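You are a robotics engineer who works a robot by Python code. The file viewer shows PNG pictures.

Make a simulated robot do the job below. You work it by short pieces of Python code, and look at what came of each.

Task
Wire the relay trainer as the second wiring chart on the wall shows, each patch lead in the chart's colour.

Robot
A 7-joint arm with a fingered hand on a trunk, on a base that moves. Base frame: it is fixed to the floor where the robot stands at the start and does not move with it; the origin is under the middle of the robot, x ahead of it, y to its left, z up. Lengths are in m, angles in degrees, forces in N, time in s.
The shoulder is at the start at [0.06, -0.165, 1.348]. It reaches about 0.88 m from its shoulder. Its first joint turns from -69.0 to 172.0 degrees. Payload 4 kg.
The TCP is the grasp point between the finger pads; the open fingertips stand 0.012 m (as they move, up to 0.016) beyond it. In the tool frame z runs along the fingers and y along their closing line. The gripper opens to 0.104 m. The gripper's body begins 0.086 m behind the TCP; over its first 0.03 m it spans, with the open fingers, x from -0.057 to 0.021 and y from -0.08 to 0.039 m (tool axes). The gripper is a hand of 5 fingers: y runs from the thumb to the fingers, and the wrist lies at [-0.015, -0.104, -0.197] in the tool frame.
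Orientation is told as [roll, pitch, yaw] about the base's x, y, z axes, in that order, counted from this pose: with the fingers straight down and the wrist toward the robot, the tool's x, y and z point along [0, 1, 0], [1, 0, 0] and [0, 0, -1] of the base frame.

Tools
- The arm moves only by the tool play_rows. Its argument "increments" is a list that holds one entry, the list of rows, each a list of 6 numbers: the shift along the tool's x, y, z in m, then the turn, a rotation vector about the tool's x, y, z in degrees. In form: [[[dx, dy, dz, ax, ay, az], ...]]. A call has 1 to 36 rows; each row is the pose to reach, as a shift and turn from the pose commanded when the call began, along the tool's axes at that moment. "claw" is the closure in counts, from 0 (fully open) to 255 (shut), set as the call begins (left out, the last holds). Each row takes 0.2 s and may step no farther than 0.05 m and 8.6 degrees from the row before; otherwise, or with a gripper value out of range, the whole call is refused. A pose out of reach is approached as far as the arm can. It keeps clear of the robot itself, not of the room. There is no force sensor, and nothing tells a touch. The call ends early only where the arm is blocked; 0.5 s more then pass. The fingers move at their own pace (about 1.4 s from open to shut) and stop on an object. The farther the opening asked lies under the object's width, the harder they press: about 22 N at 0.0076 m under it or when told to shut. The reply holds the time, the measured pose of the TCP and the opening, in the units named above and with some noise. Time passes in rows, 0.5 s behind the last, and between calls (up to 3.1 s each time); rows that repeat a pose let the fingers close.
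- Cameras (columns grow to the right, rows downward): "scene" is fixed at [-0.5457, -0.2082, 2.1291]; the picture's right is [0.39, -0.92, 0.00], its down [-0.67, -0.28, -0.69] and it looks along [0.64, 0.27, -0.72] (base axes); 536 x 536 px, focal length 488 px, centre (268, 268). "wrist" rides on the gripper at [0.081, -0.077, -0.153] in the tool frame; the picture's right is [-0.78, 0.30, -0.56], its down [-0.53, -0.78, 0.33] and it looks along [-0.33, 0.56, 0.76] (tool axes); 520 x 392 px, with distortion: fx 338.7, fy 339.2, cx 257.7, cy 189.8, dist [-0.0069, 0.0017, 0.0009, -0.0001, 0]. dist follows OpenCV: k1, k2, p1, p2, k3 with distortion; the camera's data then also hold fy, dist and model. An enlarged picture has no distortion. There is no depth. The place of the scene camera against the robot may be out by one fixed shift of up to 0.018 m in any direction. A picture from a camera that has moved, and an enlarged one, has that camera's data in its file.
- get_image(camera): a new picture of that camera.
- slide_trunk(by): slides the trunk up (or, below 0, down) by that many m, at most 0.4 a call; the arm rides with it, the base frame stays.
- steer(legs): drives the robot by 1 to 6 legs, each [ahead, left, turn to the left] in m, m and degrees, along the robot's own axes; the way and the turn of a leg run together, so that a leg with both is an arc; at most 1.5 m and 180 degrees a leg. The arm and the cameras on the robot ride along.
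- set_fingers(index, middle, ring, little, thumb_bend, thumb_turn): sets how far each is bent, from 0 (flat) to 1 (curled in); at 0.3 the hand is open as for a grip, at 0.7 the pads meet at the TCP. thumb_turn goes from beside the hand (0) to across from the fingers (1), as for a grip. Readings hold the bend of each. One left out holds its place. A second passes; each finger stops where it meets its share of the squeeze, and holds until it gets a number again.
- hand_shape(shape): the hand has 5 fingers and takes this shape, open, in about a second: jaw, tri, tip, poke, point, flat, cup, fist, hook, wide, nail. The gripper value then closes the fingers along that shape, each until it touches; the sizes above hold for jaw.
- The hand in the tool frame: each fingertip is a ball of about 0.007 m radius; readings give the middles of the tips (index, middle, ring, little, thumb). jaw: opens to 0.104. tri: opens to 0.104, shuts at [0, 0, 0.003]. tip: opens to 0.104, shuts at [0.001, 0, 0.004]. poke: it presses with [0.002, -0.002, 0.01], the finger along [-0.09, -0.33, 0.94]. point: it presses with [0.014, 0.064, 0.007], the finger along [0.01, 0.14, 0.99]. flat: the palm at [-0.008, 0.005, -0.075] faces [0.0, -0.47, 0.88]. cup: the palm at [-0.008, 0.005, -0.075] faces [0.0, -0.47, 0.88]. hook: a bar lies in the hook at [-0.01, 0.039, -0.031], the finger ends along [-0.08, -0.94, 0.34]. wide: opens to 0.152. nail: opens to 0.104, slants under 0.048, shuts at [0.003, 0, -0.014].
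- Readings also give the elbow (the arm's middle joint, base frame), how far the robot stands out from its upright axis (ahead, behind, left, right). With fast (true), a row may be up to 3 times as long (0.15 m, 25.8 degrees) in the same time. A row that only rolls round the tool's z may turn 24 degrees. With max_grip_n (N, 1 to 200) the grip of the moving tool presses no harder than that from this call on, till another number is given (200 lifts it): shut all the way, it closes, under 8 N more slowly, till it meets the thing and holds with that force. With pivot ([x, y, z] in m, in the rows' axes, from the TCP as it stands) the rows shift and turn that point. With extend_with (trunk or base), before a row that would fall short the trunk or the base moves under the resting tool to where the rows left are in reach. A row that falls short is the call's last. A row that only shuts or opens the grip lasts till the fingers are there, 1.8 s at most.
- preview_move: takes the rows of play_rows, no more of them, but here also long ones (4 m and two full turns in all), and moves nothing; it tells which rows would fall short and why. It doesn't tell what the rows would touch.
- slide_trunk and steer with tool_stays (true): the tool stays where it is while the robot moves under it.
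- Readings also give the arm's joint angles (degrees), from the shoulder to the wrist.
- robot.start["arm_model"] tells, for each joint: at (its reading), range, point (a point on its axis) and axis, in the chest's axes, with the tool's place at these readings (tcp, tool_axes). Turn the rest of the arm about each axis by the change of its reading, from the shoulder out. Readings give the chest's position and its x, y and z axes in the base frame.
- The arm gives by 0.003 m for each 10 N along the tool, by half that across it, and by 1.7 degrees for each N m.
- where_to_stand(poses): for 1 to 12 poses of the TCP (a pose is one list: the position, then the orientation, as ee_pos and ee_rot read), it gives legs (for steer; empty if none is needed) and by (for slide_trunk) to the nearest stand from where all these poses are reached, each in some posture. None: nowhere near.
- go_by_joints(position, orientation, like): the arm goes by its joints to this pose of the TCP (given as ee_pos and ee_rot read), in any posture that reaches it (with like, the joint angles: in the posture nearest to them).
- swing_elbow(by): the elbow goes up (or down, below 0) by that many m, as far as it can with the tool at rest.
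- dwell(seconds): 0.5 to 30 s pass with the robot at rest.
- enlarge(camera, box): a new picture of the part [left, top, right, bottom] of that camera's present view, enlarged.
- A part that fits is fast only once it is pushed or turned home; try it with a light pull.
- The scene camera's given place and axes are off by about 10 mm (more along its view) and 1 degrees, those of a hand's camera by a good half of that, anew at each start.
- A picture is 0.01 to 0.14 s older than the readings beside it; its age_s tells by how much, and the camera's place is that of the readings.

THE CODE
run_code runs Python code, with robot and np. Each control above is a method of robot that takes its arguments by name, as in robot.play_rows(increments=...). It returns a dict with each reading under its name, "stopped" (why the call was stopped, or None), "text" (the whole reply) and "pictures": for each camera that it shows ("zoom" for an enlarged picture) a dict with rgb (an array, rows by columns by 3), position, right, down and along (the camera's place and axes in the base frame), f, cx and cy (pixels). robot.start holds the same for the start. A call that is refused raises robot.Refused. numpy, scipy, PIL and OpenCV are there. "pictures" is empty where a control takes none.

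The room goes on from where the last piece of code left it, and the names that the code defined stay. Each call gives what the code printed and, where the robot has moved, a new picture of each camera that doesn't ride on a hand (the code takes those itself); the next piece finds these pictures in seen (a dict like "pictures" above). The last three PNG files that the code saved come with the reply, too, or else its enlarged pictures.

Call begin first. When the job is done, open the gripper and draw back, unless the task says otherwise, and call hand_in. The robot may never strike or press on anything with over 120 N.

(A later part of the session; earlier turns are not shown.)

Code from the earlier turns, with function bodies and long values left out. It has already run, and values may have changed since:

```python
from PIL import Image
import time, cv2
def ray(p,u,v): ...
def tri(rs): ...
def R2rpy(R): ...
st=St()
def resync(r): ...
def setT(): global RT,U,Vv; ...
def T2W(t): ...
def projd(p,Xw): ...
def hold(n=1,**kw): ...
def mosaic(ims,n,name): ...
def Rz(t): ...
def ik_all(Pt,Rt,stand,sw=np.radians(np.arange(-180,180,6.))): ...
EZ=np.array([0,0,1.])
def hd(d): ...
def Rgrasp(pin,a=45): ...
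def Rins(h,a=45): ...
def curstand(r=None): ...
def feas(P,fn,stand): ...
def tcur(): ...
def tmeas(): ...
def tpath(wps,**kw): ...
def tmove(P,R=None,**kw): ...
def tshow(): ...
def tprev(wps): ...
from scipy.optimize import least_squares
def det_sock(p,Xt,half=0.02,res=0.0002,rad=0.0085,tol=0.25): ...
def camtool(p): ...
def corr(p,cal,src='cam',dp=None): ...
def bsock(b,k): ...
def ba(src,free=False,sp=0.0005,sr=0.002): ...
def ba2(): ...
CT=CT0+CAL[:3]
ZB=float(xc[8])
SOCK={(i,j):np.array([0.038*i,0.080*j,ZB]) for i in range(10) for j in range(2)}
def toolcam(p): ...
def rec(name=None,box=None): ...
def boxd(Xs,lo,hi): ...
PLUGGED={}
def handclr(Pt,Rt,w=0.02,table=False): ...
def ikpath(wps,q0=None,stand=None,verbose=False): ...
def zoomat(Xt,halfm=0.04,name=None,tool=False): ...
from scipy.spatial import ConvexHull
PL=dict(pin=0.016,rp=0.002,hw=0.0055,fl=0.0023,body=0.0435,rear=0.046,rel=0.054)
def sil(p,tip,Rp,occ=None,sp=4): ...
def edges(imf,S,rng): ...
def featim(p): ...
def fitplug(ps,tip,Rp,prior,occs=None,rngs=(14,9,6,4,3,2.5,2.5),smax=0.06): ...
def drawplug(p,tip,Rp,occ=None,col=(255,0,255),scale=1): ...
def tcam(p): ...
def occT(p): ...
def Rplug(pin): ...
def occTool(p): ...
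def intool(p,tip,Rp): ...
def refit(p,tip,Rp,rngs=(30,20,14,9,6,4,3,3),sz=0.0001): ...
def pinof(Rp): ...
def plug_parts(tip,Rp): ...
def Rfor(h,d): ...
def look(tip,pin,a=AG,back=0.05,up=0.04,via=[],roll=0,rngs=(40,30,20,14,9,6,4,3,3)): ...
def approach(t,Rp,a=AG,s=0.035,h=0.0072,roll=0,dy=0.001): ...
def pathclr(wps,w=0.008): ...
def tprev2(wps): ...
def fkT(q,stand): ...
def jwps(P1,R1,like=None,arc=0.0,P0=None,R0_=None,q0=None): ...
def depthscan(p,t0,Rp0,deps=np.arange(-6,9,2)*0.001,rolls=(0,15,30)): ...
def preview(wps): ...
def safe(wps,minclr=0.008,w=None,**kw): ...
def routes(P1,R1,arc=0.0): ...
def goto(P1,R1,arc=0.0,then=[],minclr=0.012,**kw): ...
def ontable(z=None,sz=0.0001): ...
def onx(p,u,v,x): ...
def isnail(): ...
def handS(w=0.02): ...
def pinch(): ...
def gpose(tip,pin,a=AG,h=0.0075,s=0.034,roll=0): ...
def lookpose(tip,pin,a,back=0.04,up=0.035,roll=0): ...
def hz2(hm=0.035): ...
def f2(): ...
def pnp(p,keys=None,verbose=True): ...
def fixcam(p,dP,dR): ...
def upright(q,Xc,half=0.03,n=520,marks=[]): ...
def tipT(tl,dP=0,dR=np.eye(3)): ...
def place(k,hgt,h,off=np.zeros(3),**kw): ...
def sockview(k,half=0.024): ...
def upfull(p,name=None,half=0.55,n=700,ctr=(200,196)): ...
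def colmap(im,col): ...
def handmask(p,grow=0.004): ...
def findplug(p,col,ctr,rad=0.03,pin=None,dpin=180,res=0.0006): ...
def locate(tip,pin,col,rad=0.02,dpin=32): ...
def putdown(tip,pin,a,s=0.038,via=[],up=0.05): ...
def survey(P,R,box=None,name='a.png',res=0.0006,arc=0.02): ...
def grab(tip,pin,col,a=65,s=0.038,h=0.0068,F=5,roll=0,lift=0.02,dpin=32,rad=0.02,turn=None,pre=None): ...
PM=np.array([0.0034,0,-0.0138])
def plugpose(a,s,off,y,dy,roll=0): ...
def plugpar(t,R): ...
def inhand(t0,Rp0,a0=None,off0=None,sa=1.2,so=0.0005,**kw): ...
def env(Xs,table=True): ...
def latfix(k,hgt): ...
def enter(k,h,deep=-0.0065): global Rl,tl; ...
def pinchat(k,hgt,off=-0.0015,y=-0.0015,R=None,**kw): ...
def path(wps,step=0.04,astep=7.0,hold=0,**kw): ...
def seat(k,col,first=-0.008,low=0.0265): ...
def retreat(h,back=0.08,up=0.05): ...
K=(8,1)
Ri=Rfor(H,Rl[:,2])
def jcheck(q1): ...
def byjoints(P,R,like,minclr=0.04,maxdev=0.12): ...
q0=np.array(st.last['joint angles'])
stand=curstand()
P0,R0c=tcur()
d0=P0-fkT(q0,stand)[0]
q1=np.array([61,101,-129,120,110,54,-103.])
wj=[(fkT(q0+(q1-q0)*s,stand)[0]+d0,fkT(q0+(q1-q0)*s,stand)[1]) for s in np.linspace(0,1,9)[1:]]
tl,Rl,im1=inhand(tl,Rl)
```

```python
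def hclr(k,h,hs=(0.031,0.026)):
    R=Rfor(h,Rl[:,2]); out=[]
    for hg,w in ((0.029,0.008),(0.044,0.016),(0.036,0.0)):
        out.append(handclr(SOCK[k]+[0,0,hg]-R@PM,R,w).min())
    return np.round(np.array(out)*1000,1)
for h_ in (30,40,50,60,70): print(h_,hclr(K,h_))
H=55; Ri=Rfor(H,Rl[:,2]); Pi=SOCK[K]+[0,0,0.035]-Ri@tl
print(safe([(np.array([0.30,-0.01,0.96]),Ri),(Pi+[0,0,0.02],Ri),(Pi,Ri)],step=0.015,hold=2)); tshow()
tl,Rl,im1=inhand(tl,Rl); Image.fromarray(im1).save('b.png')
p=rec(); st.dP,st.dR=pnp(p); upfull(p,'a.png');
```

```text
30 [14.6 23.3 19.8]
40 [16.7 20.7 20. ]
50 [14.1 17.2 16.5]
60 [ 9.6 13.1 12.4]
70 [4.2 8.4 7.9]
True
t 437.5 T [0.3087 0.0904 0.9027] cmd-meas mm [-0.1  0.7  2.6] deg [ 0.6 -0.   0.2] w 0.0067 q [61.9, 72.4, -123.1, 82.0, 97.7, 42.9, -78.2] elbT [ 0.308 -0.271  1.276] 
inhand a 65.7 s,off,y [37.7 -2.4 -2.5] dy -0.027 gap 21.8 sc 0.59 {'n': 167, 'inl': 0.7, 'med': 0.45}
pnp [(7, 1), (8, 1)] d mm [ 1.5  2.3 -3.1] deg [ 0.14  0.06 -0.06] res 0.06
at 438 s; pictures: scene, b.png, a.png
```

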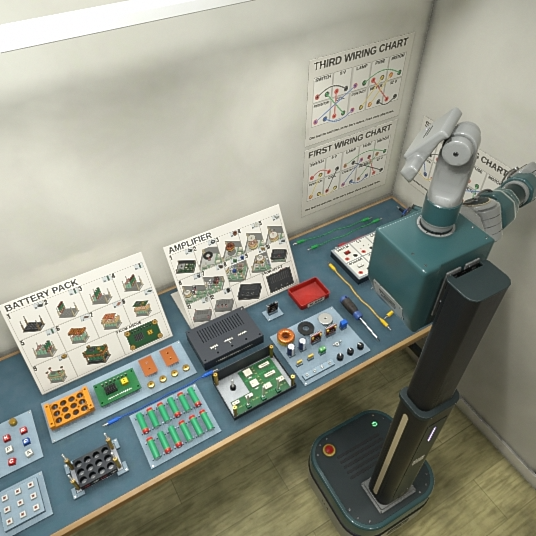

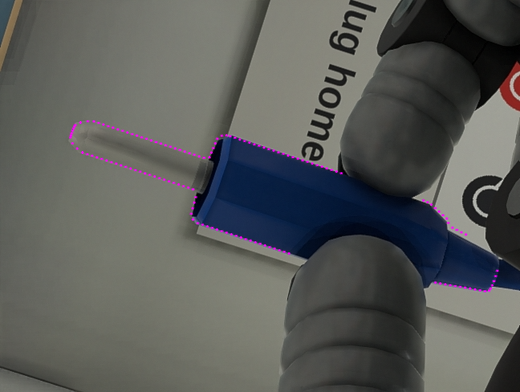

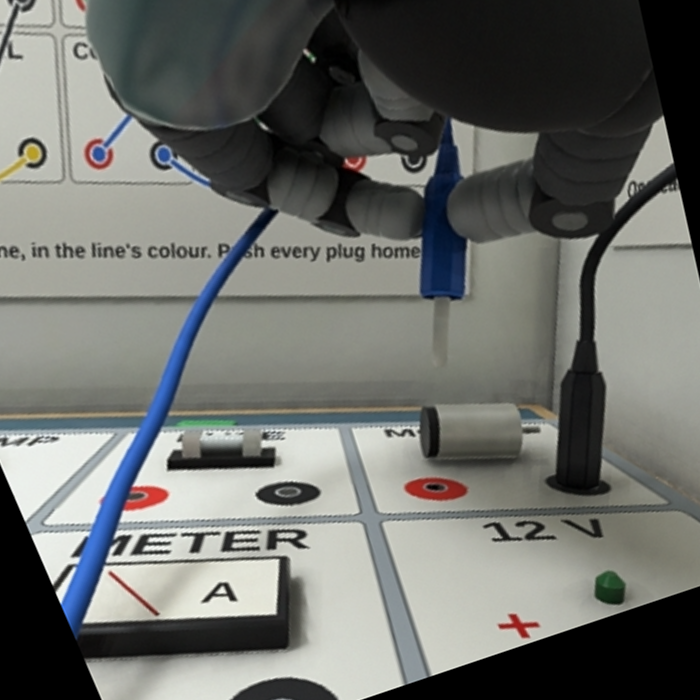

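```python
def sil(p,tip,Rp,occ=None,sp=4):
    parts=plug_parts(tip,Rp); pr=[projd(p,x) for x in parts]; hs=[ConvexHull(x) for x in pr]; out=[]
    H,Wd=p['rgb'].shape[:2]; o=np.array(p['position'])
    facing=(o-(tip-PL['pin']*Rp[:,2]))@Rp[:,2]>0
    for k,(X3,x2,h) in enumerate(zip(parts,pr,hs)):
        vs=h.vertices
        for i,j in zip(vs,np.roll(vs,-1)):
            L=np.linalg.norm(x2[j]-x2[i])
            if L<1.5: continue
            n=max(1,int(L/sp)); t=(x2[j]-x2[i])/L; nr=np.array([t[1],-t[0]]); s=((np.arange(n)+0.5)/n)[:,None]
            x=x2[i]+(x2[j]-x2[i])*s; ok=(x[:,0]>6)&(x[:,0]<Wd-7)&(x[:,1]>6)&(x[:,1]<H-7)
            for m in range(3):
                if m!=k: ok&=(x@hs[m].equations[:,:2].T+hs[m].equations[:,2]).max(1)>=2
            if ok.any(): out.append(np.c_[X3[i]+(X3[j]-X3[i])*s,x,np.tile(nr,(n,1)),np.full(n,k)][ok])
    if facing and getattr(st,'rim',False):
        X3,x2=parts[1][:8],pr[1][:8]; c=X3.mean(0)
        for i in range(8):
            j=(i+1)%8; m=(X3[i]+X3[j])/2
            if (m-c)@(o-c)/np.linalg.norm(m-c)/np.linalg.norm(o-c)<0.3: continue
            L=np.linalg.norm(x2[j]-x2[i]); n=max(1,int(L/sp)); t=(x2[j]-x2[i])/L; s=((np.arange(n)+0.5)/n)[:,None]
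            out.append(np.c_[X3[i]+(X3[j]-X3[i])*s,x2[i]+(x2[j]-x2[i])*s,np.tile([t[1],-t[0]],(n,1)),np.ones(n)])
    out=np.vstack(out) if out else np.zeros((0,8))
    if occ is not None and len(out):
        d=out[:,:3]-o; d/=np.linalg.norm(d,axis=1)[:,None]
        c=occ[:,:3]-o; al=d@c.T; dist=np.sqrt(np.maximum((c**2).sum(1)[None]-al**2,0))
        out=out[(dist>occ[:,3]+0.001).all(1)]
    return out
st.rim=True
def tiltscan(d,t0,R0_,As,off0=-0.0023):
    q=toolcam(d); oc=occTool(d); fi=featim(q); a_,s_,o_,y_,dy_=plugpar(t0,R0_); res=[]
    for a0 in As:
        def prior(t,R):
            a,s,o,y,dy=plugpar(t,R); return np.r_[(a-a0)/0.05,(o-off0)/0.0002]
        bst=None
        for ro in (0,15,30):
            t,R,info=fitplug([q],*plugpose(a0,s_,off0,y_,dy_-0.0072*(a0-a_),ro),prior,[oc],rngs=(8,4,3))
            S=sil(q,t,R,oc); off,g=edges(fi,S,2.5); w=np.minimum(g,15)/15; sc=np.mean(w*np.exp(-(off/1.0)**2))
            if bst is None or sc>bst[0]: bst=(sc,t,R)
        res.append(bst); a,s,o,y,dy=plugpar(*bst[1:]); print(a0,round(float(bst[0]),3),round(s*1000,1),round(y*1000,1),round(dy,3))
    return res
d=zoomat(tl-0.015*Rl[:,2],0.015,tool=True)
res=tiltscan(d,tl,Rl,range(62,90,4))
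b_=max(res,key=lambda x:x[0])
mosaic([np.clip(d['rgb']*1.8,0,255).astype(np.uint8),drawplug(toolcam(d),b_[1],b_[2],occTool(d))],2,'a.png')
```

```text
62 0.607 37.6 -2.6 0.003
66 0.582 37.6 -2.8 -0.022
70 0.512 37.6 -2.6 -0.049
74 0.517 37.1 -2.5 -0.075
78 0.408 37.5 -2.7 -0.1
82 0.33 38.1 -2.5 -0.134
86 0.265 37.4 -2.8 -0.145
at 438 s; pictures: a.png
```

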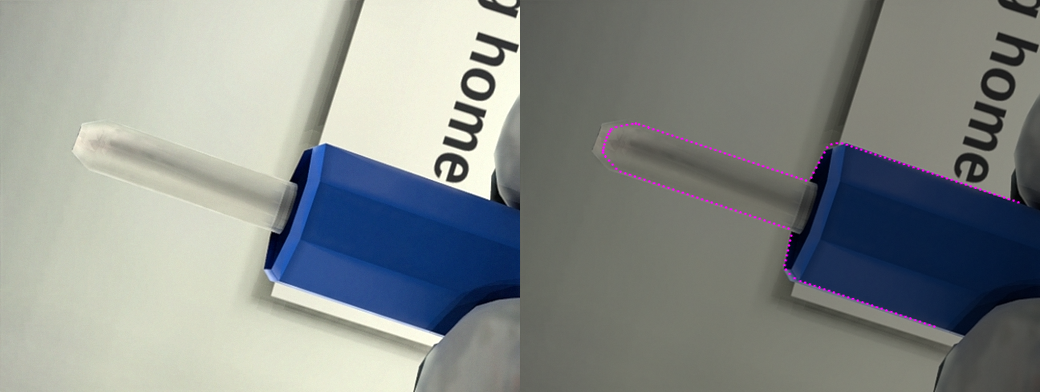

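```python
def tiltscan(d,t0,R0_,As,off0=-0.0023,verbose=True):
    q=toolcam(d); oc=occTool(d); fi=featim(q); a_,s_,o_,y_,dy_=plugpar(t0,R0_); res=[]
    def score(t,R,rg=2.5,sg=1.0):
        S=sil(q,t,R,oc); off,g=edges(fi,S,rg); w=np.minimum(g,10)/10*np.exp(-(off/sg)**2)
        ax=projd(q,[t])[0]-projd(q,[t-0.02*R[:,2]])[0]; ax/=np.linalg.norm(ax); tr=np.abs(S[:,5:7]@ax)>0.6
        return 0.5*w[~tr].mean()+0.5*w[tr].mean() if tr.any() and (~tr).any() else 0
    for a0 in As:
        def prior(t,R):
            a,s,o,y,dy=plugpar(t,R); return np.r_[(a-a0)/0.05,(o-off0)/0.0002]
        c=[]
        for ro in (0,11,22,34):
            t,R,info=fitplug([q],*plugpose(a0,s_,off0,y_,dy_-0.0072*(a0-a_),ro),prior,[oc],rngs=(8,4))
            ds=max(np.arange(-0.002,0.0021,0.0002),key=lambda x:score(t+x*R[:,2],R,3,2))
            t,R,info=fitplug([q],t+ds*R[:,2],R,prior,[oc],rngs=(3,2.5)); c.append((score(t,R),t,R))
        bst=max(c,key=lambda x:x[0]); res.append(bst); a,s,o,y,dy=plugpar(*bst[1:])
        if verbose: print(a0,round(float(bst[0]),3),round(s*1000,1),round(y*1000,1),round(dy,3))
    return res
t0=time.time(); res=tiltscan(d,tl,Rl,range(62,90,3)); print(time.time()-t0)
b_=max(res,key=lambda x:x[0])
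Image.fromarray(drawplug(toolcam(d),b_[1],b_[2],occTool(d),scale=2)).save('a.png')
```

```text
62 0.654 37.6 -2.6 0.004
65 0.561 37.6 -2.7 -0.016
68 0.539 37.6 -2.6 -0.035
71 0.527 36.8 -2.7 -0.055
74 0.506 37.1 -2.7 -0.075
77 0.471 36.4 -2.7 -0.09
80 0.434 37.8 -2.5 -0.118
83 0.322 37.1 -2.8 -0.126
86 0.298 37.9 -2.8 -0.149
89 0.346 38.6 -2.5 -0.177
21.552558183670044
at 438 s; pictures: a.png
```

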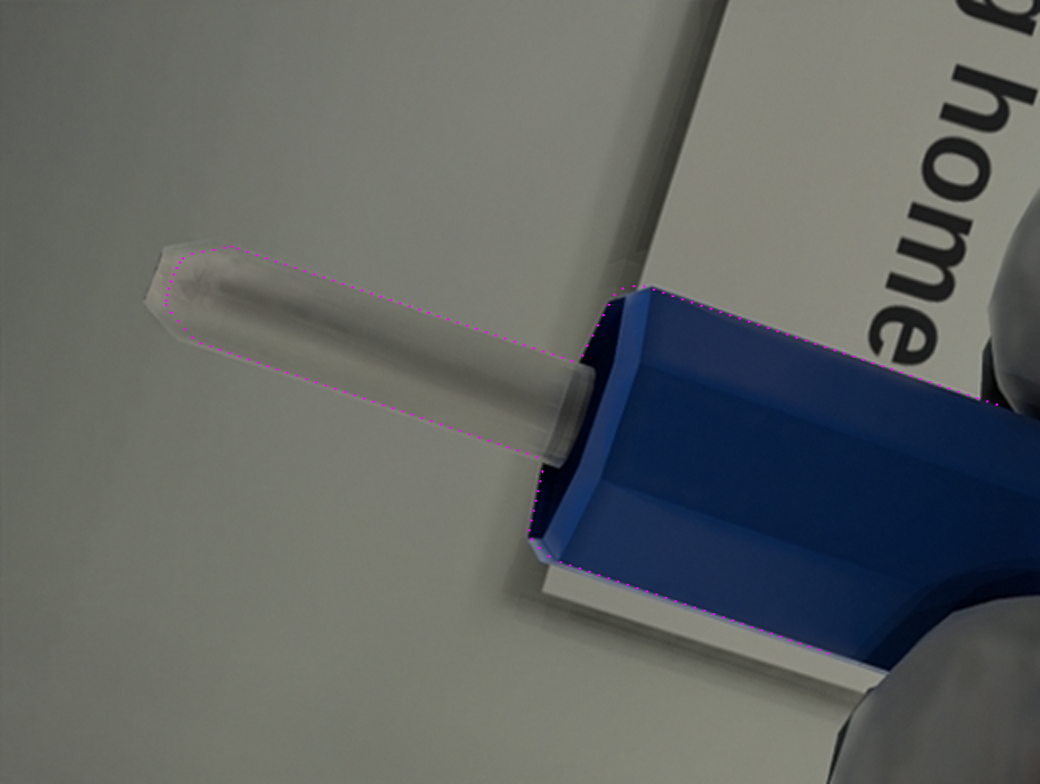

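```python
PL.update(cf=0.88,cl=0.0009)
st.rim=False
def settilt(d,t0,R0_,beta=None,a=None,tippx=None,off0=-0.0023):
    """refit with the tilt along the line of sight fixed; beta>0: front face visible"""
    q=toolcam(d); oc=occTool(d); a_,s_,o_,y_,dy_=plugpar(t0,R0_)
    def bet(t,R):
        r=t-PL['pin']*R[:,2]-CT; return -np.degrees(np.arcsin(R[:,2]@r/np.linalg.norm(r)))
    if a is None: a=a_+(beta-bet(t0,R0_))*0.87
    def prior(t,R):
        aa,s,o,y,dy=plugpar(t,R); r=[(o-off0)/0.0002,(bet(t,R)-beta)/0.05 if beta is not None else (aa-a)/0.05]
        if tippx is not None: r+=list((projd(q,[t])[0]-tippx)/0.1)
        return np.array(r)
    c=[fitplug([q],*plugpose(a,s_,off0,y_,dy_-0.0072*(a-a_),ro),prior,[oc],rngs=(8,4,3)) for ro in (0,15,30)]
    t,R,info=max(c,key=lambda x:x[2]['inl']); print('settilt',np.round(plugpar(t,R),4),'beta',round(bet(t,R),1),info); return t,R
tl,Rl=settilt(d,tl,Rl,beta=9,tippx=np.array([78.5,137.5]))
Rn=Rfor(H,plugpose(66,0.038,0,0,-0.04)[1][:,2])
def place(k,hgt,h,off=np.zeros(3),R=None,**kw):
    if R is None: R=st.dR.T@Rfor(h,Rl[:,2]) if h is not None else tcur()[1]
    P=SOCK[k]+off+[0,0,hgt]-st.dP-st.dR@R@tl
    return tmove(P,R,**kw)
place(K,0.016,None,R=Rn,step=0.008,hold=2); st.dP,st.dR=pnp(rec())
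place(K,0.005,None,step=0.005,hold=2); latfix(K,0.005)
place(K,0.002,None,hold=2); v,pz=sockview(K); Image.fromarray(v['rgb']).save('a.png'); upfull(rec(),'b.png');
```

```text
settilt [77.2915  0.037  -0.0035 -0.002  -0.1073] beta 9.0 {'n': 200, 'inl': 0.6, 'med': 0.8}
pnp [(7, 0), (7, 1), (8, 1)] d mm [ 1.5  4.2 -2.8] deg [-0.21 -0.12 -0.04] res 0.04
latfix mm [ 0.09 -0.13 -0.54]
at 441 s; pictures: scene, a.png, b.png
```

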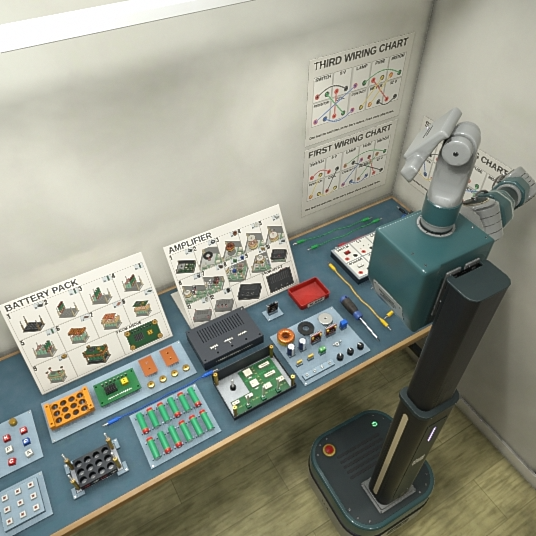

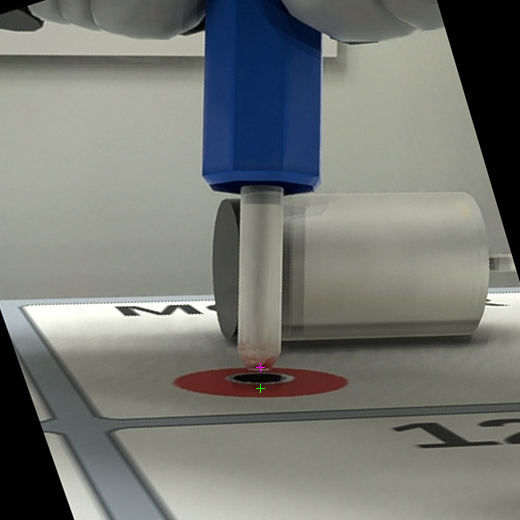

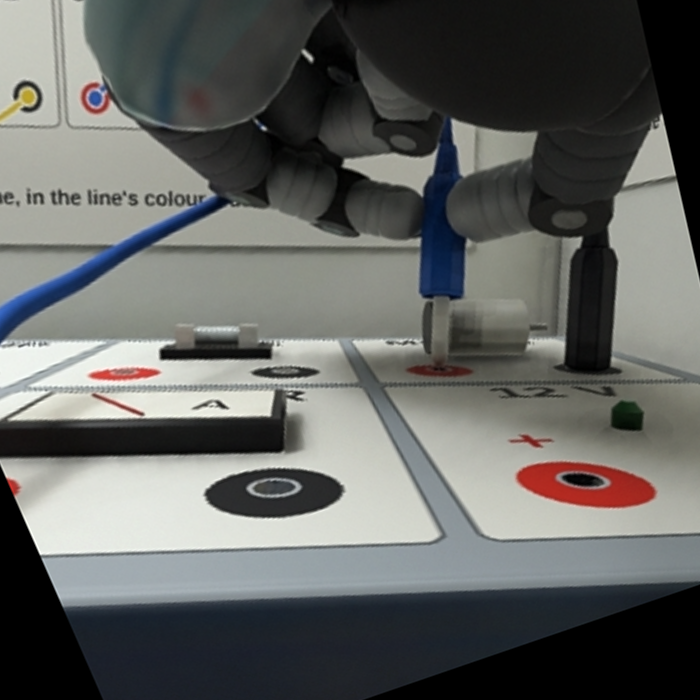

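```python
ims=[]
for hg in (0.0,-0.0015,-0.003):
    place(K,hg,None,hold=2); ims.append(sockview(K,0.018)[0]['rgb'][100:520,80:440])
tshow(); mosaic(ims,3,'a.png')
```

```text
t 442.6 T [0.3096 0.0933 0.866 ] cmd-meas mm [-0.9 -0.1  3.6] deg [0.4 0.2 0.1] w 0.0067 q [56.4, 66.7, -122.6, 74.6, 98.2, 46.9, -75.9] elbT [ 0.294 -0.25   1.251]
at 443 s; pictures: scene, a.png
```

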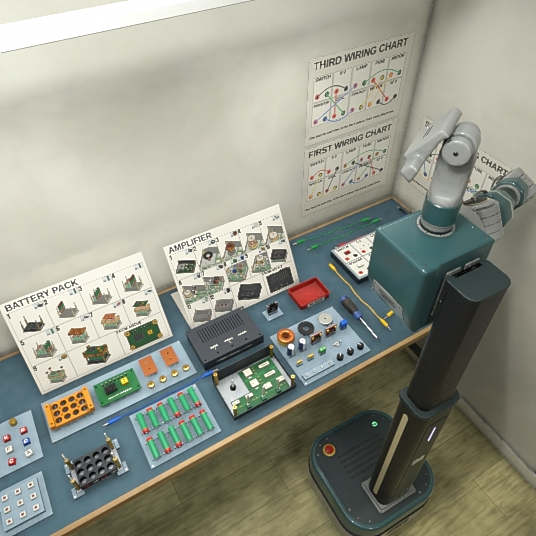

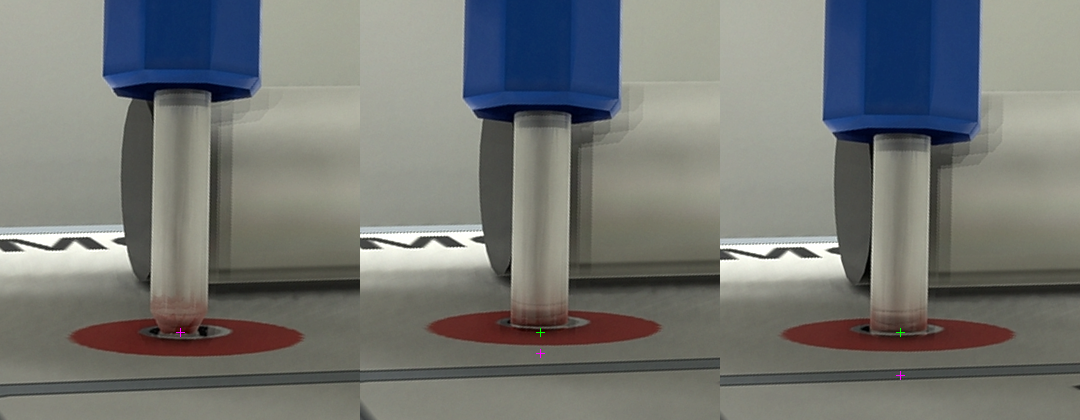

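```python
ims=[]
pinchat(K,0.0328,off=-0.003,y=-0.002,step=0.002,hold=2); ims.append(sockview(K,0.022)[0]['rgb'][40:520,80:440])
pinchat(K,0.0295,off=-0.0025,y=-0.002,step=0.002,hold=2); ims.append(sockview(K,0.022)[0]['rgb'][40:520,80:440])
tshow(); f2(); mosaic(ims,2,'a.png')
```

```text
t 444.8 T [0.3075 0.0871 0.8623] cmd-meas mm [-0.2 -0.6  3.1] deg [0.4 0.2 0.1] w 0.0066 q [55.4, 66.7, -122.5, 74.7, 98.2, 47.7, -76.2] elbT [ 0.296 -0.253  1.248] 
0.0066 [0.75, 0.97, 0.99, 1.0, 0.5, 1.0] [[3.2, 9.0, -14.1], [-8.2, -4.6, -54.4], [-25.0, -5.8, -61.5], [3.2, -12.7, -15.8]]
at 445 s; pictures: scene, a.png
```

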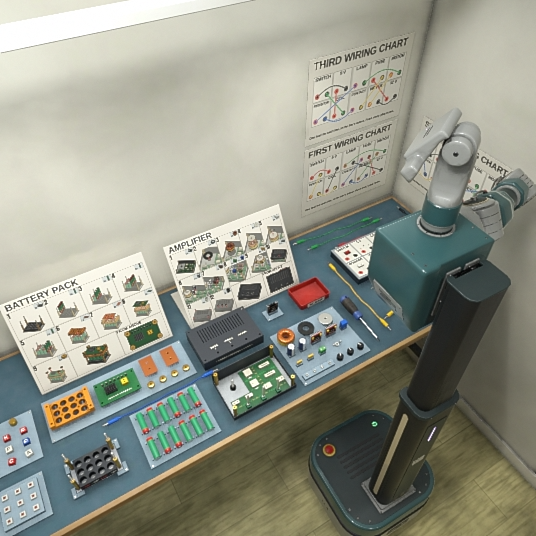

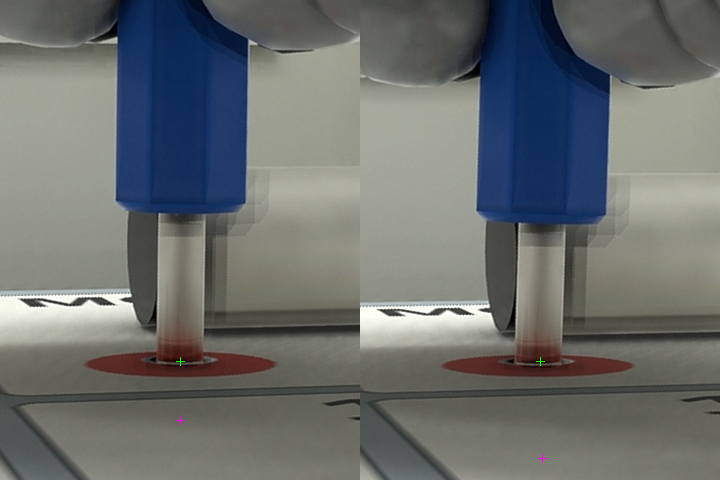

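```python
def seat(k,col,pre=True,low=0.0265):
    ims=[]
    if pre:
        hold(2,claw=255,max_grip_n=18); pinchat(k,0.0225,off=-0.0023,y=-0.002,step=0.003,hold=1); ims.append(sockview(k,0.034)[0]['rgb'])
        pinchat(k,0.0255,off=-0.0023,y=-0.002)
    hold(3,claw=215,max_grip_n=12); pinchat(k,0.043,step=0.005,hold=1)
    hold(4,claw=255,max_grip_n=15); ims.append(sockview(k,0.034)[0]['rgb']); f2()
    pinchat(k,low,step=0.003,hold=2); tshow(); ims.append(sockview(k,0.034)[0]['rgb'])
    pinchat(k,0.037,step=0.004); hold(3,claw=205,max_grip_n=12); pinchat(k,0.042,hold=1); ims.append(sockview(k,0.034)[0]['rgb'])
    PLUGGED[k]=col
    return [i[0:470,100:420] for i in ims]
ims=seat(K,'blue'); mosaic(ims,4,'a.png')
```

```text
0.0001 [0.76, 0.97, 0.99, 1.0, 0.5, 1.0] [[4.0, 4.4, -13.0], [-9.2, -3.9, -52.6], [-24.1, -6.8, -61.6], [2.6, -9.1, -15.0]]
t 454.4 T [0.3081 0.0892 0.8687] cmd-meas mm [ 0.2 -2.1 -6.3] deg [-0.4 -0.1  0.3] w 0.0001 q [54.9, 67.0, -121.0, 74.5, 97.5, 47.4, -75.5] elbT [ 0.294 -0.255  1.245]
at 458 s; pictures: scene, a.png
```

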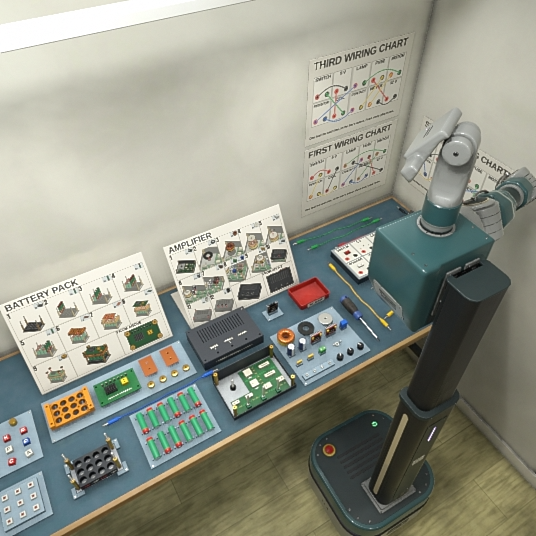

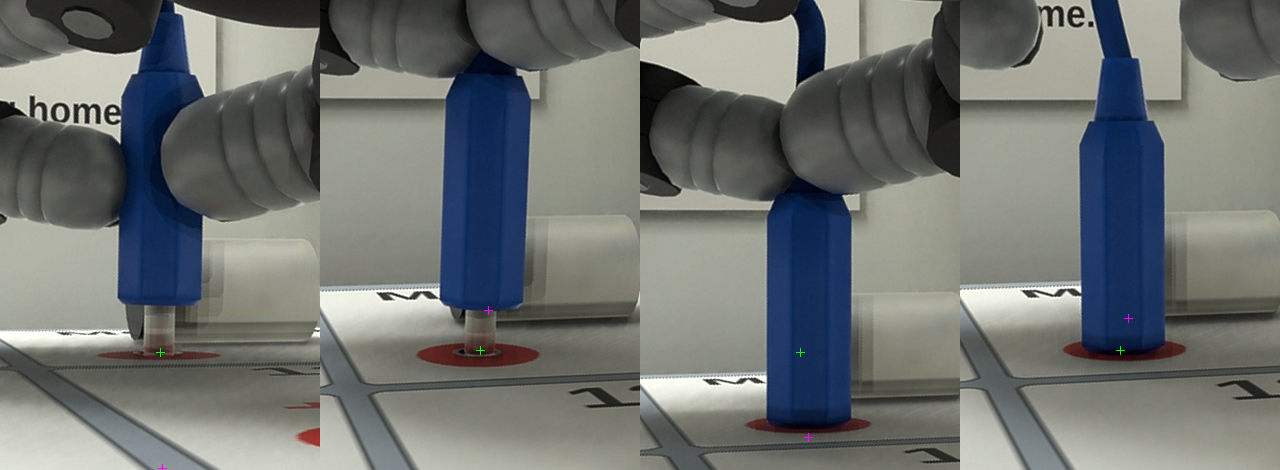

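```python
hold(2,claw=200); retreat(H,0.06,0.08)
a1=upfull(rec())['rgb']; Image.fromarray(a1).save('c.png')
p=survey([0.27,-0.09,0.99],Rgrasp(185,80),(0.0,0.44,-0.29,0.05)); tshow()
```

```text
t 465.4 T [ 0.27   -0.0885  0.9881] cmd-meas mm [-0.  -1.5  1.9] deg [ 0.5  0.1 -0. ] w 0.0232 q [20.4, 108.6, -68.9, 110.4, 161.3, -9.6, -63.7] elbT [ 0.314 -0.397  1.422]
at 465 s; pictures: scene, c.png, a.png, b.png
```

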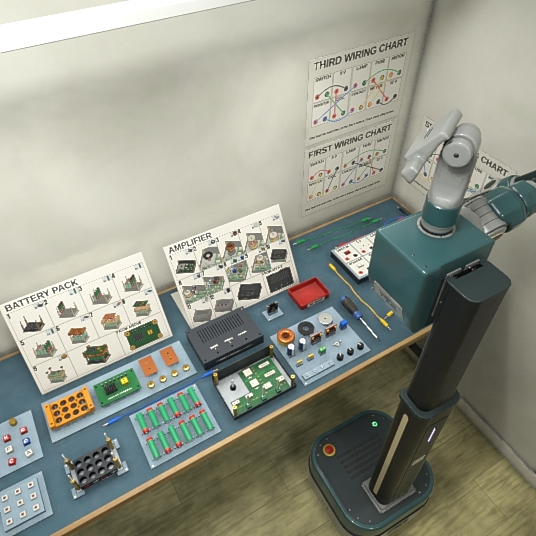

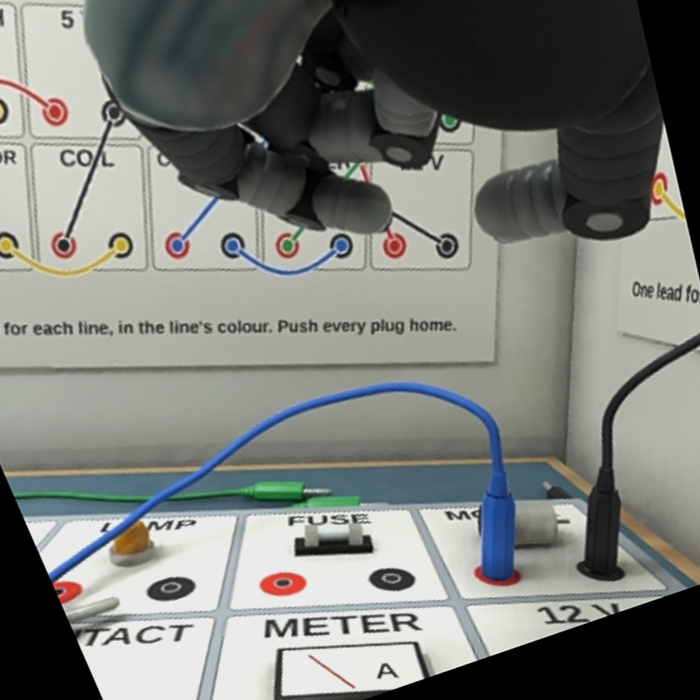

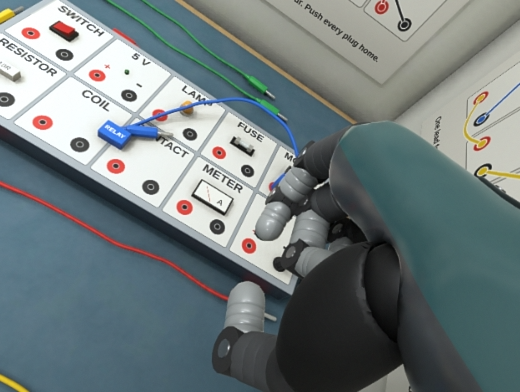

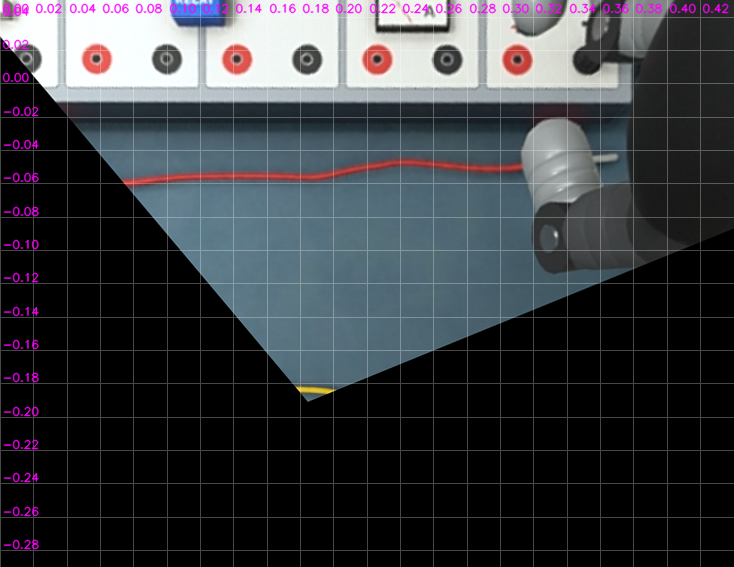

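```python
goto([0.19,0.03,0.96],Rgrasp(200,80),hold=2); pa=rec(); dPa,dRa=pnp(pa); za=zoomat([0.15,0.05,ZB+0.01],0.045,'a.png')
goto([0.17,0.07,0.95],Rins(60,25),hold=2); pb=rec(); dPb,dRb=pnp(pb); zb=zoomat([0.15,0.05,ZB+0.01],0.045,'b.png'); tshow()
```

```text
pnp [(2, 0), (2, 1), (3, 0), (3, 1), (4, 0), (5, 0), (5, 1), (6, 0)] d mm [ 0.6  2.3 -4.6] deg [-0.49 -0.17  0.02] res 0.09
pnp [(0, 1), (1, 1), (2, 1), (3, 1), (5, 1), (6, 1)] d mm [ 0.9  2.7 -4.1] deg [ 0.19  0.07 -0.13] res 0.05
t 469.3 T [0.1691 0.0718 0.9465] cmd-meas mm [ 0.9 -1.8  3.5] deg [ 0.3 -0.1  0.3] w 0.0232 q [5.5, 69.4, -25.5, 101.4, 80.0, -34.3, -58.7] elbT [ 0.3   -0.342  1.219]
at 469 s; pictures: scene, a.png, b.png
```

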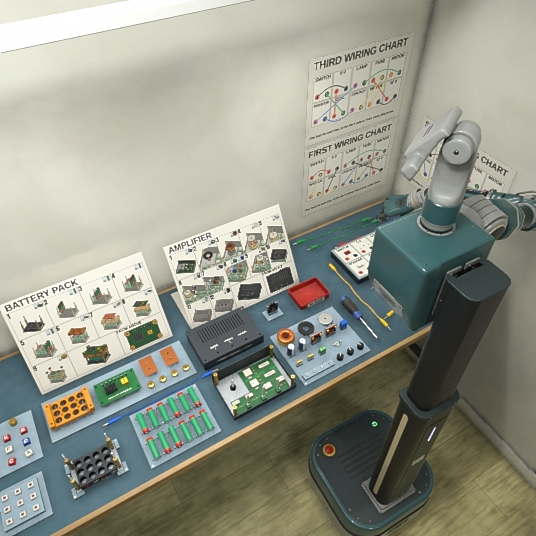

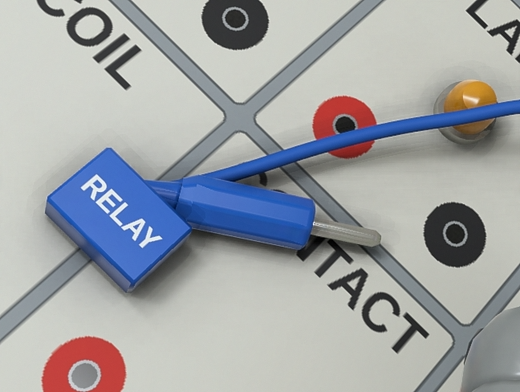

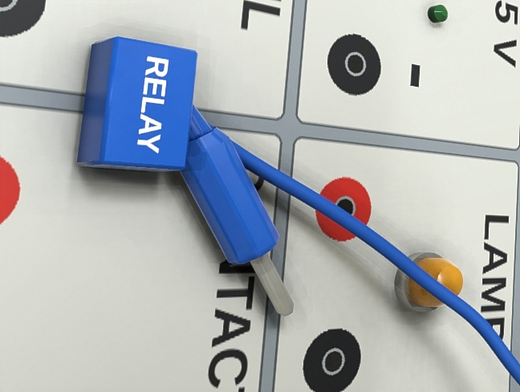

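```python
qa,qb=fixcam(za,dPa,dRa),fixcam(zb,dPb,dRb)
x,res=tri([ray(qa,381,239),ray(qb,289,314)]); print(x,res)
t,Rp,info=fitplug([qa,qb],x,Rplug(24),lambda t,R:np.r_[R[2,1]/2],rngs=(14,9,6,4,3),smax=0.045); print(t,Rp[:,2],pinof(Rp),info)
ca=np.array([(215,180),(260,166),(300,152),(345,139),(400,124),(450,114),(515,106)]); cb=np.array([(240,153),(270,171),(300,188),(345,213),(380,241),(420,275),(470,316),(515,375)])
sb=np.array([np.interp(np.linspace(0,len(cb)-1,200),np.arange(len(cb)),cb[:,i]) for i in (0,1)]).T
for a_ in ca:
    c=[tri([ray(qa,*a_),ray(qb,*b_)]) for b_ in sb]; X,r=min(c,key=lambda x:x[1][0]); d=X-t
    print(X,'s',round(-d@Rp[:,2]*1000),'lat',round(d@np.cross(EZ,Rp[:,2])*1000),'h',round((X[2]-ZB)*1000),round(r[0]*1000,2))
```

```text
[0.1777 0.0637 0.8406] [np.float64(5.472285007070603e-05), np.float64(5.472285007072218e-05)]
[0.1783 0.0631 0.8405] [ 0.9064  0.4192 -0.0527] 24.82208815997628 {'n': 148, 'inl': 0.29, 'med': 1.74}
[0.142  0.0435 0.8492] s 42 lat -3 h 14 0.01
[0.1467 0.052  0.8515] s 34 lat 3 h 16 0.02
[0.1504 0.061  0.851 ] s 27 lat 10 h 16 0.03
[0.1556 0.0693 0.8545] s 19 lat 15 h 19 0.0
[0.1619 0.0849 0.8475] s 6 lat 27 h 12 0.06
[0.1688 0.0982 0.8438] s -6 lat 36 h 9 0.01
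[0.1791 0.1087 0.851 ] s -19 lat 41 h 16 0.02
at 469 s; pictures: none, as the robot has not moved
```

```python
def camview(P,R,**kw):
    assert goto(P,R,hold=2,**kw); p=rec(); dP,dR=pnp(p); q=fixcam(p,dP,dR); q['mask']=handmask(p); st.dP,st.dR=dP,dR; return q
Rg=Rgrasp(245,90)
vs=[camview(np.array([0.16,0.075,0.90])+o,Rg) for o in (0.04*hd(65)+0.045*hd(335),0.04*hd(65)-0.0*hd(335)+[0,0,0.02],0.045*hd(65)-0.04*hd(335))]
mosaic([q['rgb'] for q in vs],3,'a.png')
def carve(vs,col,lo,hi,res=0.001,thr=0.5):
    G=np.stack(np.meshgrid(*[np.arange(a,b,res) for a,b in zip(lo,hi)],indexing='ij'),-1).reshape(-1,3); pr=np.ones(len(G)); nv=np.zeros(len(G))
    for q in vs:
        cm=colmap(q['rgb'],col).astype(np.float32); x=projd(q,G); H_,W_=cm.shape
        ins=(x[:,0]>0)&(x[:,0]<W_-1)&(x[:,1]>0)&(x[:,1]<H_-1); xi=np.clip(np.round(x).astype(int),0,[W_-1,H_-1]); ins&=q['mask'][xi[:,1],xi[:,0]]==0
        pr=np.where(ins,np.minimum(pr,cm[xi[:,1],xi[:,0]]),pr); nv+=ins
    m=(pr>thr)&(nv>=min(3,len(vs))); return G[m]
Xs=carve(vs,'blue',[0.12,0.03,ZB],[0.24,0.14,ZB+0.07])
for v_ in np.arange(0.05,0.13,0.008):
    m=np.abs(Xs[:,1]-v_)<0.001; m&=Xs[:,2]>ZB+0.012
    if m.any(): print(round(v_,3),Xs[m].mean(0),Xs[m].std(0),m.sum())
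```

```text
pnp [(1, 0), (1, 1), (2, 0), (2, 1), (3, 0), (3, 1), (4, 0), (5, 0), (5, 1), (6, 1)] d mm [ 0.4  2.7 -3.5] deg [-0.35 -0.1   0.06] res 0.04
pnp [(0, 0), (0, 1), (1, 0), (1, 1), (2, 1), (3, 1), (5, 1)] d mm [ 1.   2.1 -3.2] deg [-0.32 -0.17  0.05] res 0.08
pnp [(0, 1), (1, 1), (2, 1), (3, 1)] d mm [-0.1  1.3 -3.2] deg [ 0.18 -0.31  0.02] res 0.06
0.05 [0.1612 0.0493 0.8573] [0.0049 0.0004 0.0116] 56
0.066 [0.153 0.066 0.848] [0. 0. 0.] 1
0.074 [0.157 0.074 0.848] [0. 0. 0.] 1
0.082 [0.1615 0.0817 0.8487] [0.0005 0.0005 0.0007] 6
0.09 [0.1667 0.0895 0.8493] [0.0009 0.0005 0.0013] 11
0.098 [0.1719 0.0974 0.85  ] [0.0009 0.0005 0.0015] 19
0.106 [0.1778 0.1055 0.8529] [0.0014 0.0005 0.0027] 34
0.114 [0.1866 0.1135 0.8571] [0.0024 0.0005 0.0033] 56
0.122 [0.1957 0.1214 0.8589] [0.0016 0.0005 0.0027] 37
at 474 s; pictures: scene, a.png
```

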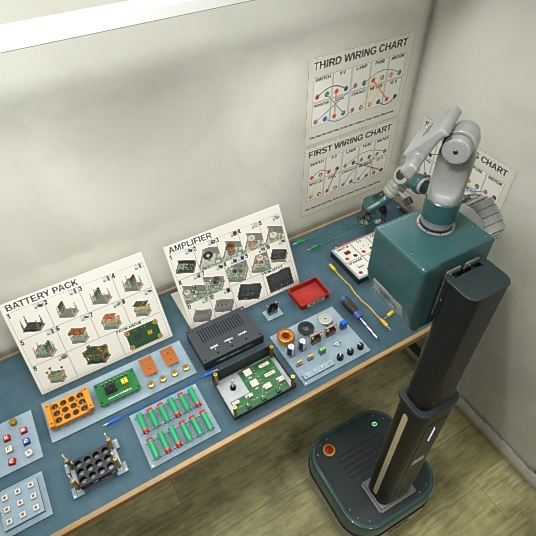

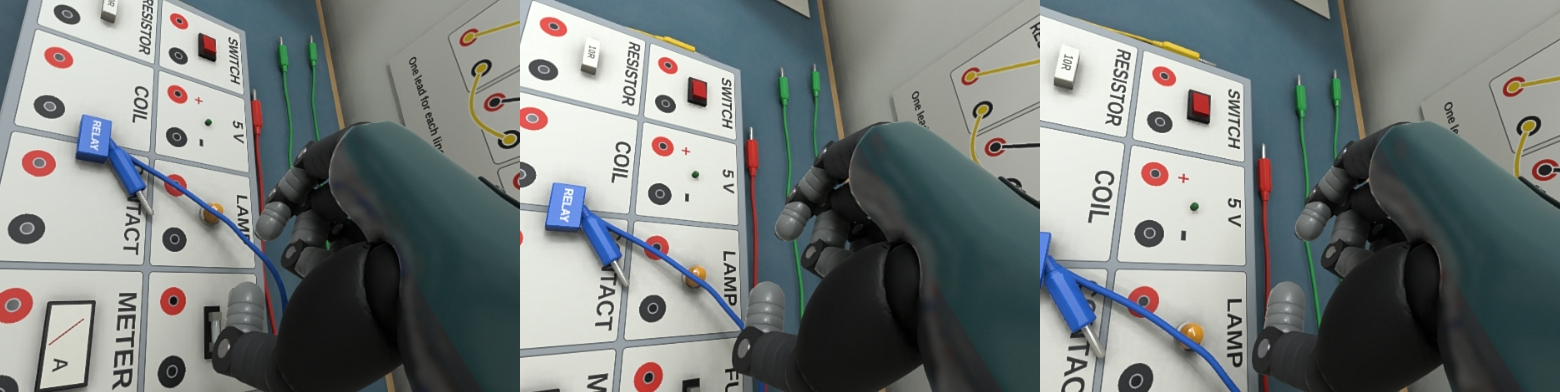

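```python
Cp=np.array([0.1612,0.0812,ZB+0.0132]); Rg=Rgrasp(239,90); dP=np.array([0.0005,0.0023,-0.0035])
hold(3,claw=215,max_grip_n=12)
Pg=Cp-dP-Rg@(PM+[0,-0.0015,-0.0008])
print(handclr(Pg+dP,Rg,0.016).min())
tpath([(Pg+[0,0,0.03],Rg),(Pg,Rg)],step=0.012,hold=2)
ims=[zoomat([0.015,0,-0.008],0.04,tool=True)['rgb']]
hold(5,claw=255,max_grip_n=4); f2(); st.last=robot.set_fingers(little=1.0); ims.append(zoomat([0.015,0,-0.008],0.04,tool=True)['rgb'])
tmove(Pg+[0.01,0.0,0.04],Rg,step=0.01,hold=1); f2(); ims.append(rec()['rgb'])
tmove(Pg+[0.015,-0.01,0.095],Rg,step=0.01,hold=4); f2(); ims.append(rec()['rgb'])
mosaic(ims,2,'a.png')
```

```text
0.005400000000000078
0.0 [0.76, 0.97, 0.99, 1.0, 0.5, 1.0] [[4.1, 4.8, -12.9], [-7.3, -2.6, -54.4], [-24.3, -6.3, -60.5], [2.8, -9.6, -14.4]]
0.0 [0.76, 0.98, 1.0, 1.0, 0.5, 1.0] [[4.1, 4.8, -12.9], [-8.2, -3.1, -55.4], [-25.5, -5.8, -62.0], [2.8, -9.6, -14.4]]
0.0 [0.76, 0.98, 1.0, 1.0, 0.5, 1.0] [[4.1, 4.8, -12.9], [-8.2, -3.1, -55.4], [-25.5, -5.8, -62.0], [2.8, -9.6, -14.4]]
at 484 s; pictures: scene, a.png
```

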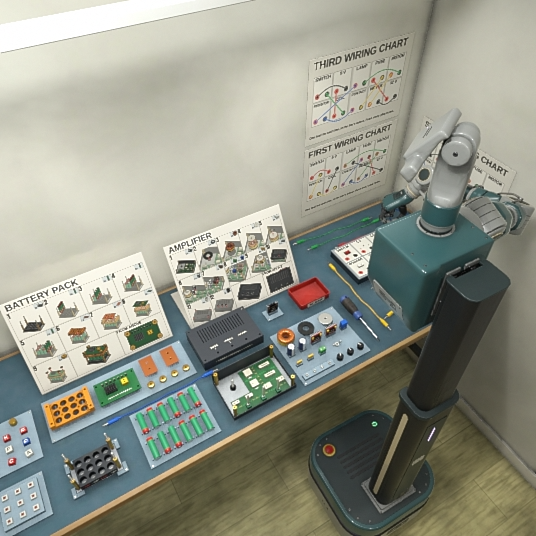

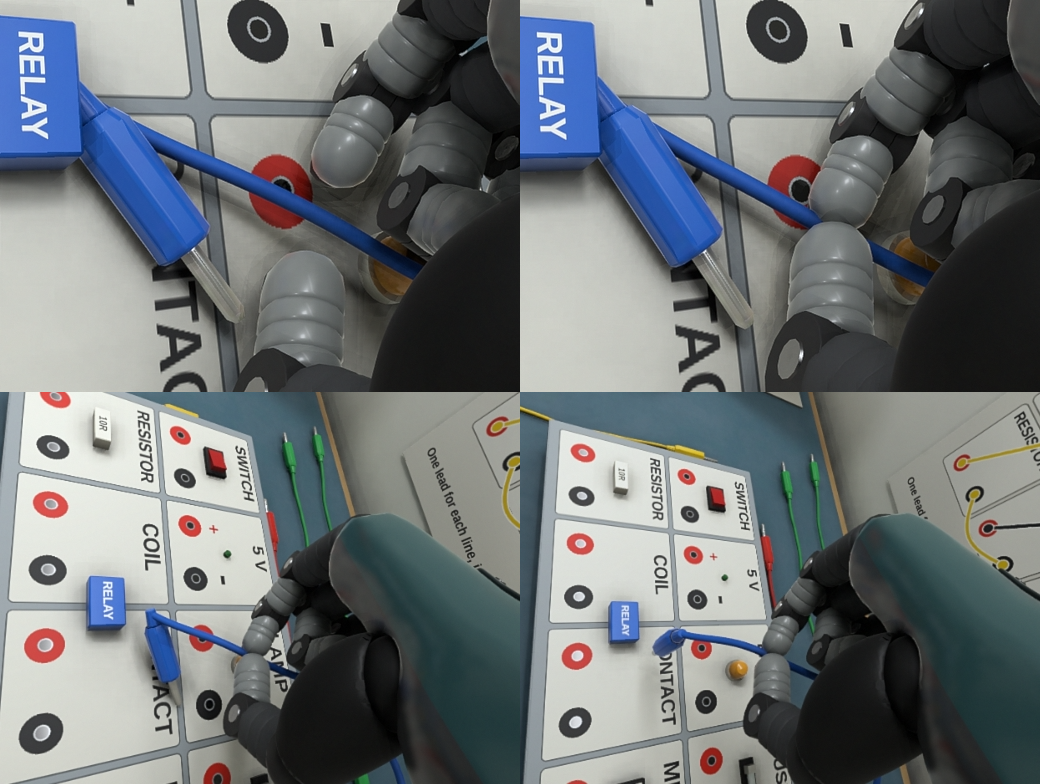

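```python
K=(4,0); H=45; Rh=Rins(H,35)
def pinchT():
    P,R=tcur(); return P+st.dP+st.dR@R@PM
def topinch(X,R=None,**kw):
    R=tcur()[1] if R is None else R; return safe([(np.array(X)-st.dP-st.dR@R@PM,R)],**kw)
print(pinchT())
topinch(SOCK[K]+0.033*hd(H)+[0,0,0.125],Rh,step=0.008,astep=3,hold=5); f2(); tshow()
p=rec('a.png'); st.dP,st.dR=pnp(p); upfull(p,'b.png',ctr=(150,196));
```

```text
[0.1742 0.0709 0.9427]
0.0 [0.76, 0.98, 1.0, 1.0, 0.5, 1.0] [[4.1, 4.8, -12.9], [-8.2, -3.1, -55.4], [-25.5, -5.8, -62.0], [2.8, -9.6, -14.4]]
t 487.9 T [0.1823 0.029  0.953 ] cmd-meas mm [0.8 0.7 1. ] deg [0.5 0.2 0.1] w 0.0 q [-19.3, 72.9, -10.6, 116.6, 26.5, -29.3, -4.9] elbT [ 0.31  -0.387  1.234] 
pnp [(1, 1), (2, 1), (3, 0), (3, 1), (4, 0), (4, 1), (5, 0), (6, 0), (6, 1), (7, 1)] d mm [ 0.7  3.  -2.7] deg [-0.43 -0.12 -0.1 ] res 0.06
at 488 s; pictures: scene, a.png, b.png
```

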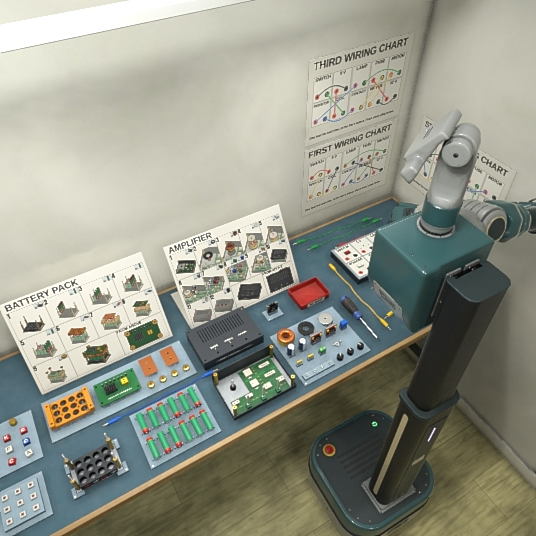

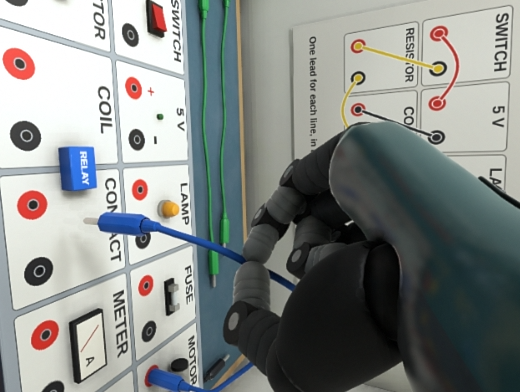

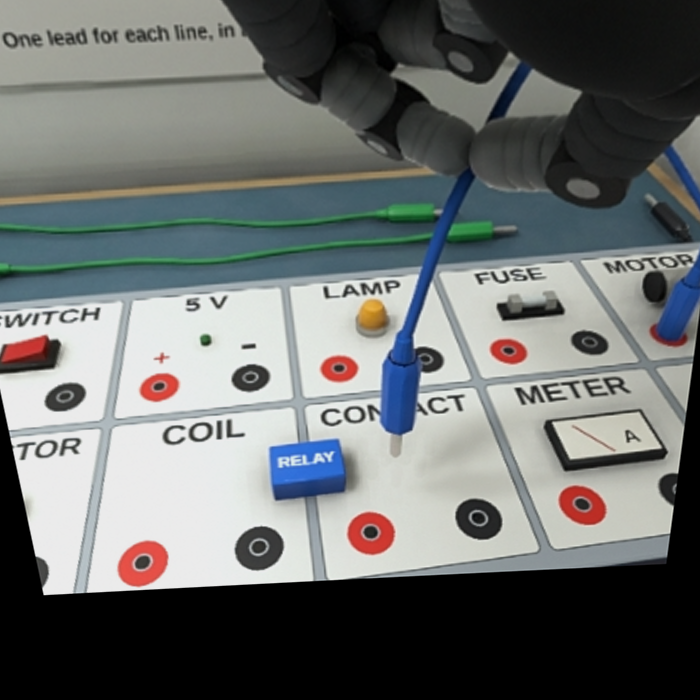

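```python
RDOWN=np.array([[1,0,0],[0,-1,0],[0,0,-1.]])
def hang0(q,tp,hp):
    s=least_squares(lambda x:(projd(q,[x,x+[0,0,PL['rel']]])-np.array([tp,hp])).ravel(),ray(q,*tp)[0]+0.2*ray(q,*tp)[1]); return s.x
def hangfit(t0,wide=False):
    p=zoomat(t0+[0,0,0.027]-st.dP,0.026); q=fixcam(p,st.dP,st.dR); fi=featim(q); c=[]
    def prior(t,R): return np.r_[R[0,2]/0.004,R[1,2]/0.004]
    def score(t,R):
        S=sil(q,t,R); off,g=edges(fi,S,2.5); return np.mean(np.minimum(g,12)/12*np.exp(-(off/1.2)**2))
    for ro in (0,15,30):
        t,R,info=fitplug([q],t0,RDOWN@Rz(np.radians(ro)),prior,rngs=((30,20,14,9,6,4,3,2.5) if wide else (14,9,6,4,3,2.5))); c.append((score(t,R),t,R,info))
    sc,t,R,info=max(c,key=lambda x:x[0]); print('hang',np.round((t-SOCK[K])*1000,1),'sc',round(float(sc),2),info,'spread',np.round(np.ptp([x[1] for x in c],axis=0)*1000,1))
    return t,drawplug(q,t,R)
th=hang0(fixcam(p,st.dP,st.dR),(84,221),(160,228)); print((th-SOCK[K])*1000)
th,im0=hangfit(th)
def shift(d,**kw):
    P,R=tcur(); return tmove(P+np.array(d),R,**kw)
tgt=SOCK[K]+[0,0,0.008]; shift(tgt-th,step=0.004,hold=6); st.dP,st.dR=pnp(rec())
th,im1=hangfit(tgt,True)
mosaic([im0,im1],2,'a.png')
```

```text
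[ 9.5626 10.6904 27.4652]
hang [11.4 18.6 17.4] sc 0.83 {'n': 156, 'inl': 0.89, 'med': 0.13} spread [0.  0.2 0.3]
pnp [(1, 0), (1, 1), (2, 0), (2, 1), (3, 0), (3, 1), (4, 0), (4, 1), (5, 0), (6, 0), (6, 1), (7, 1)] d mm [ 0.7  2.7 -3.3] deg [-0.44 -0.14 -0.09] res 0.65
hang [-0.2 -2.   8.6] sc 0.8 {'n': 167, 'inl': 0.86, 'med': 0.18} spread [0.  0.2 0.2]
at 491 s; pictures: scene, a.png
```

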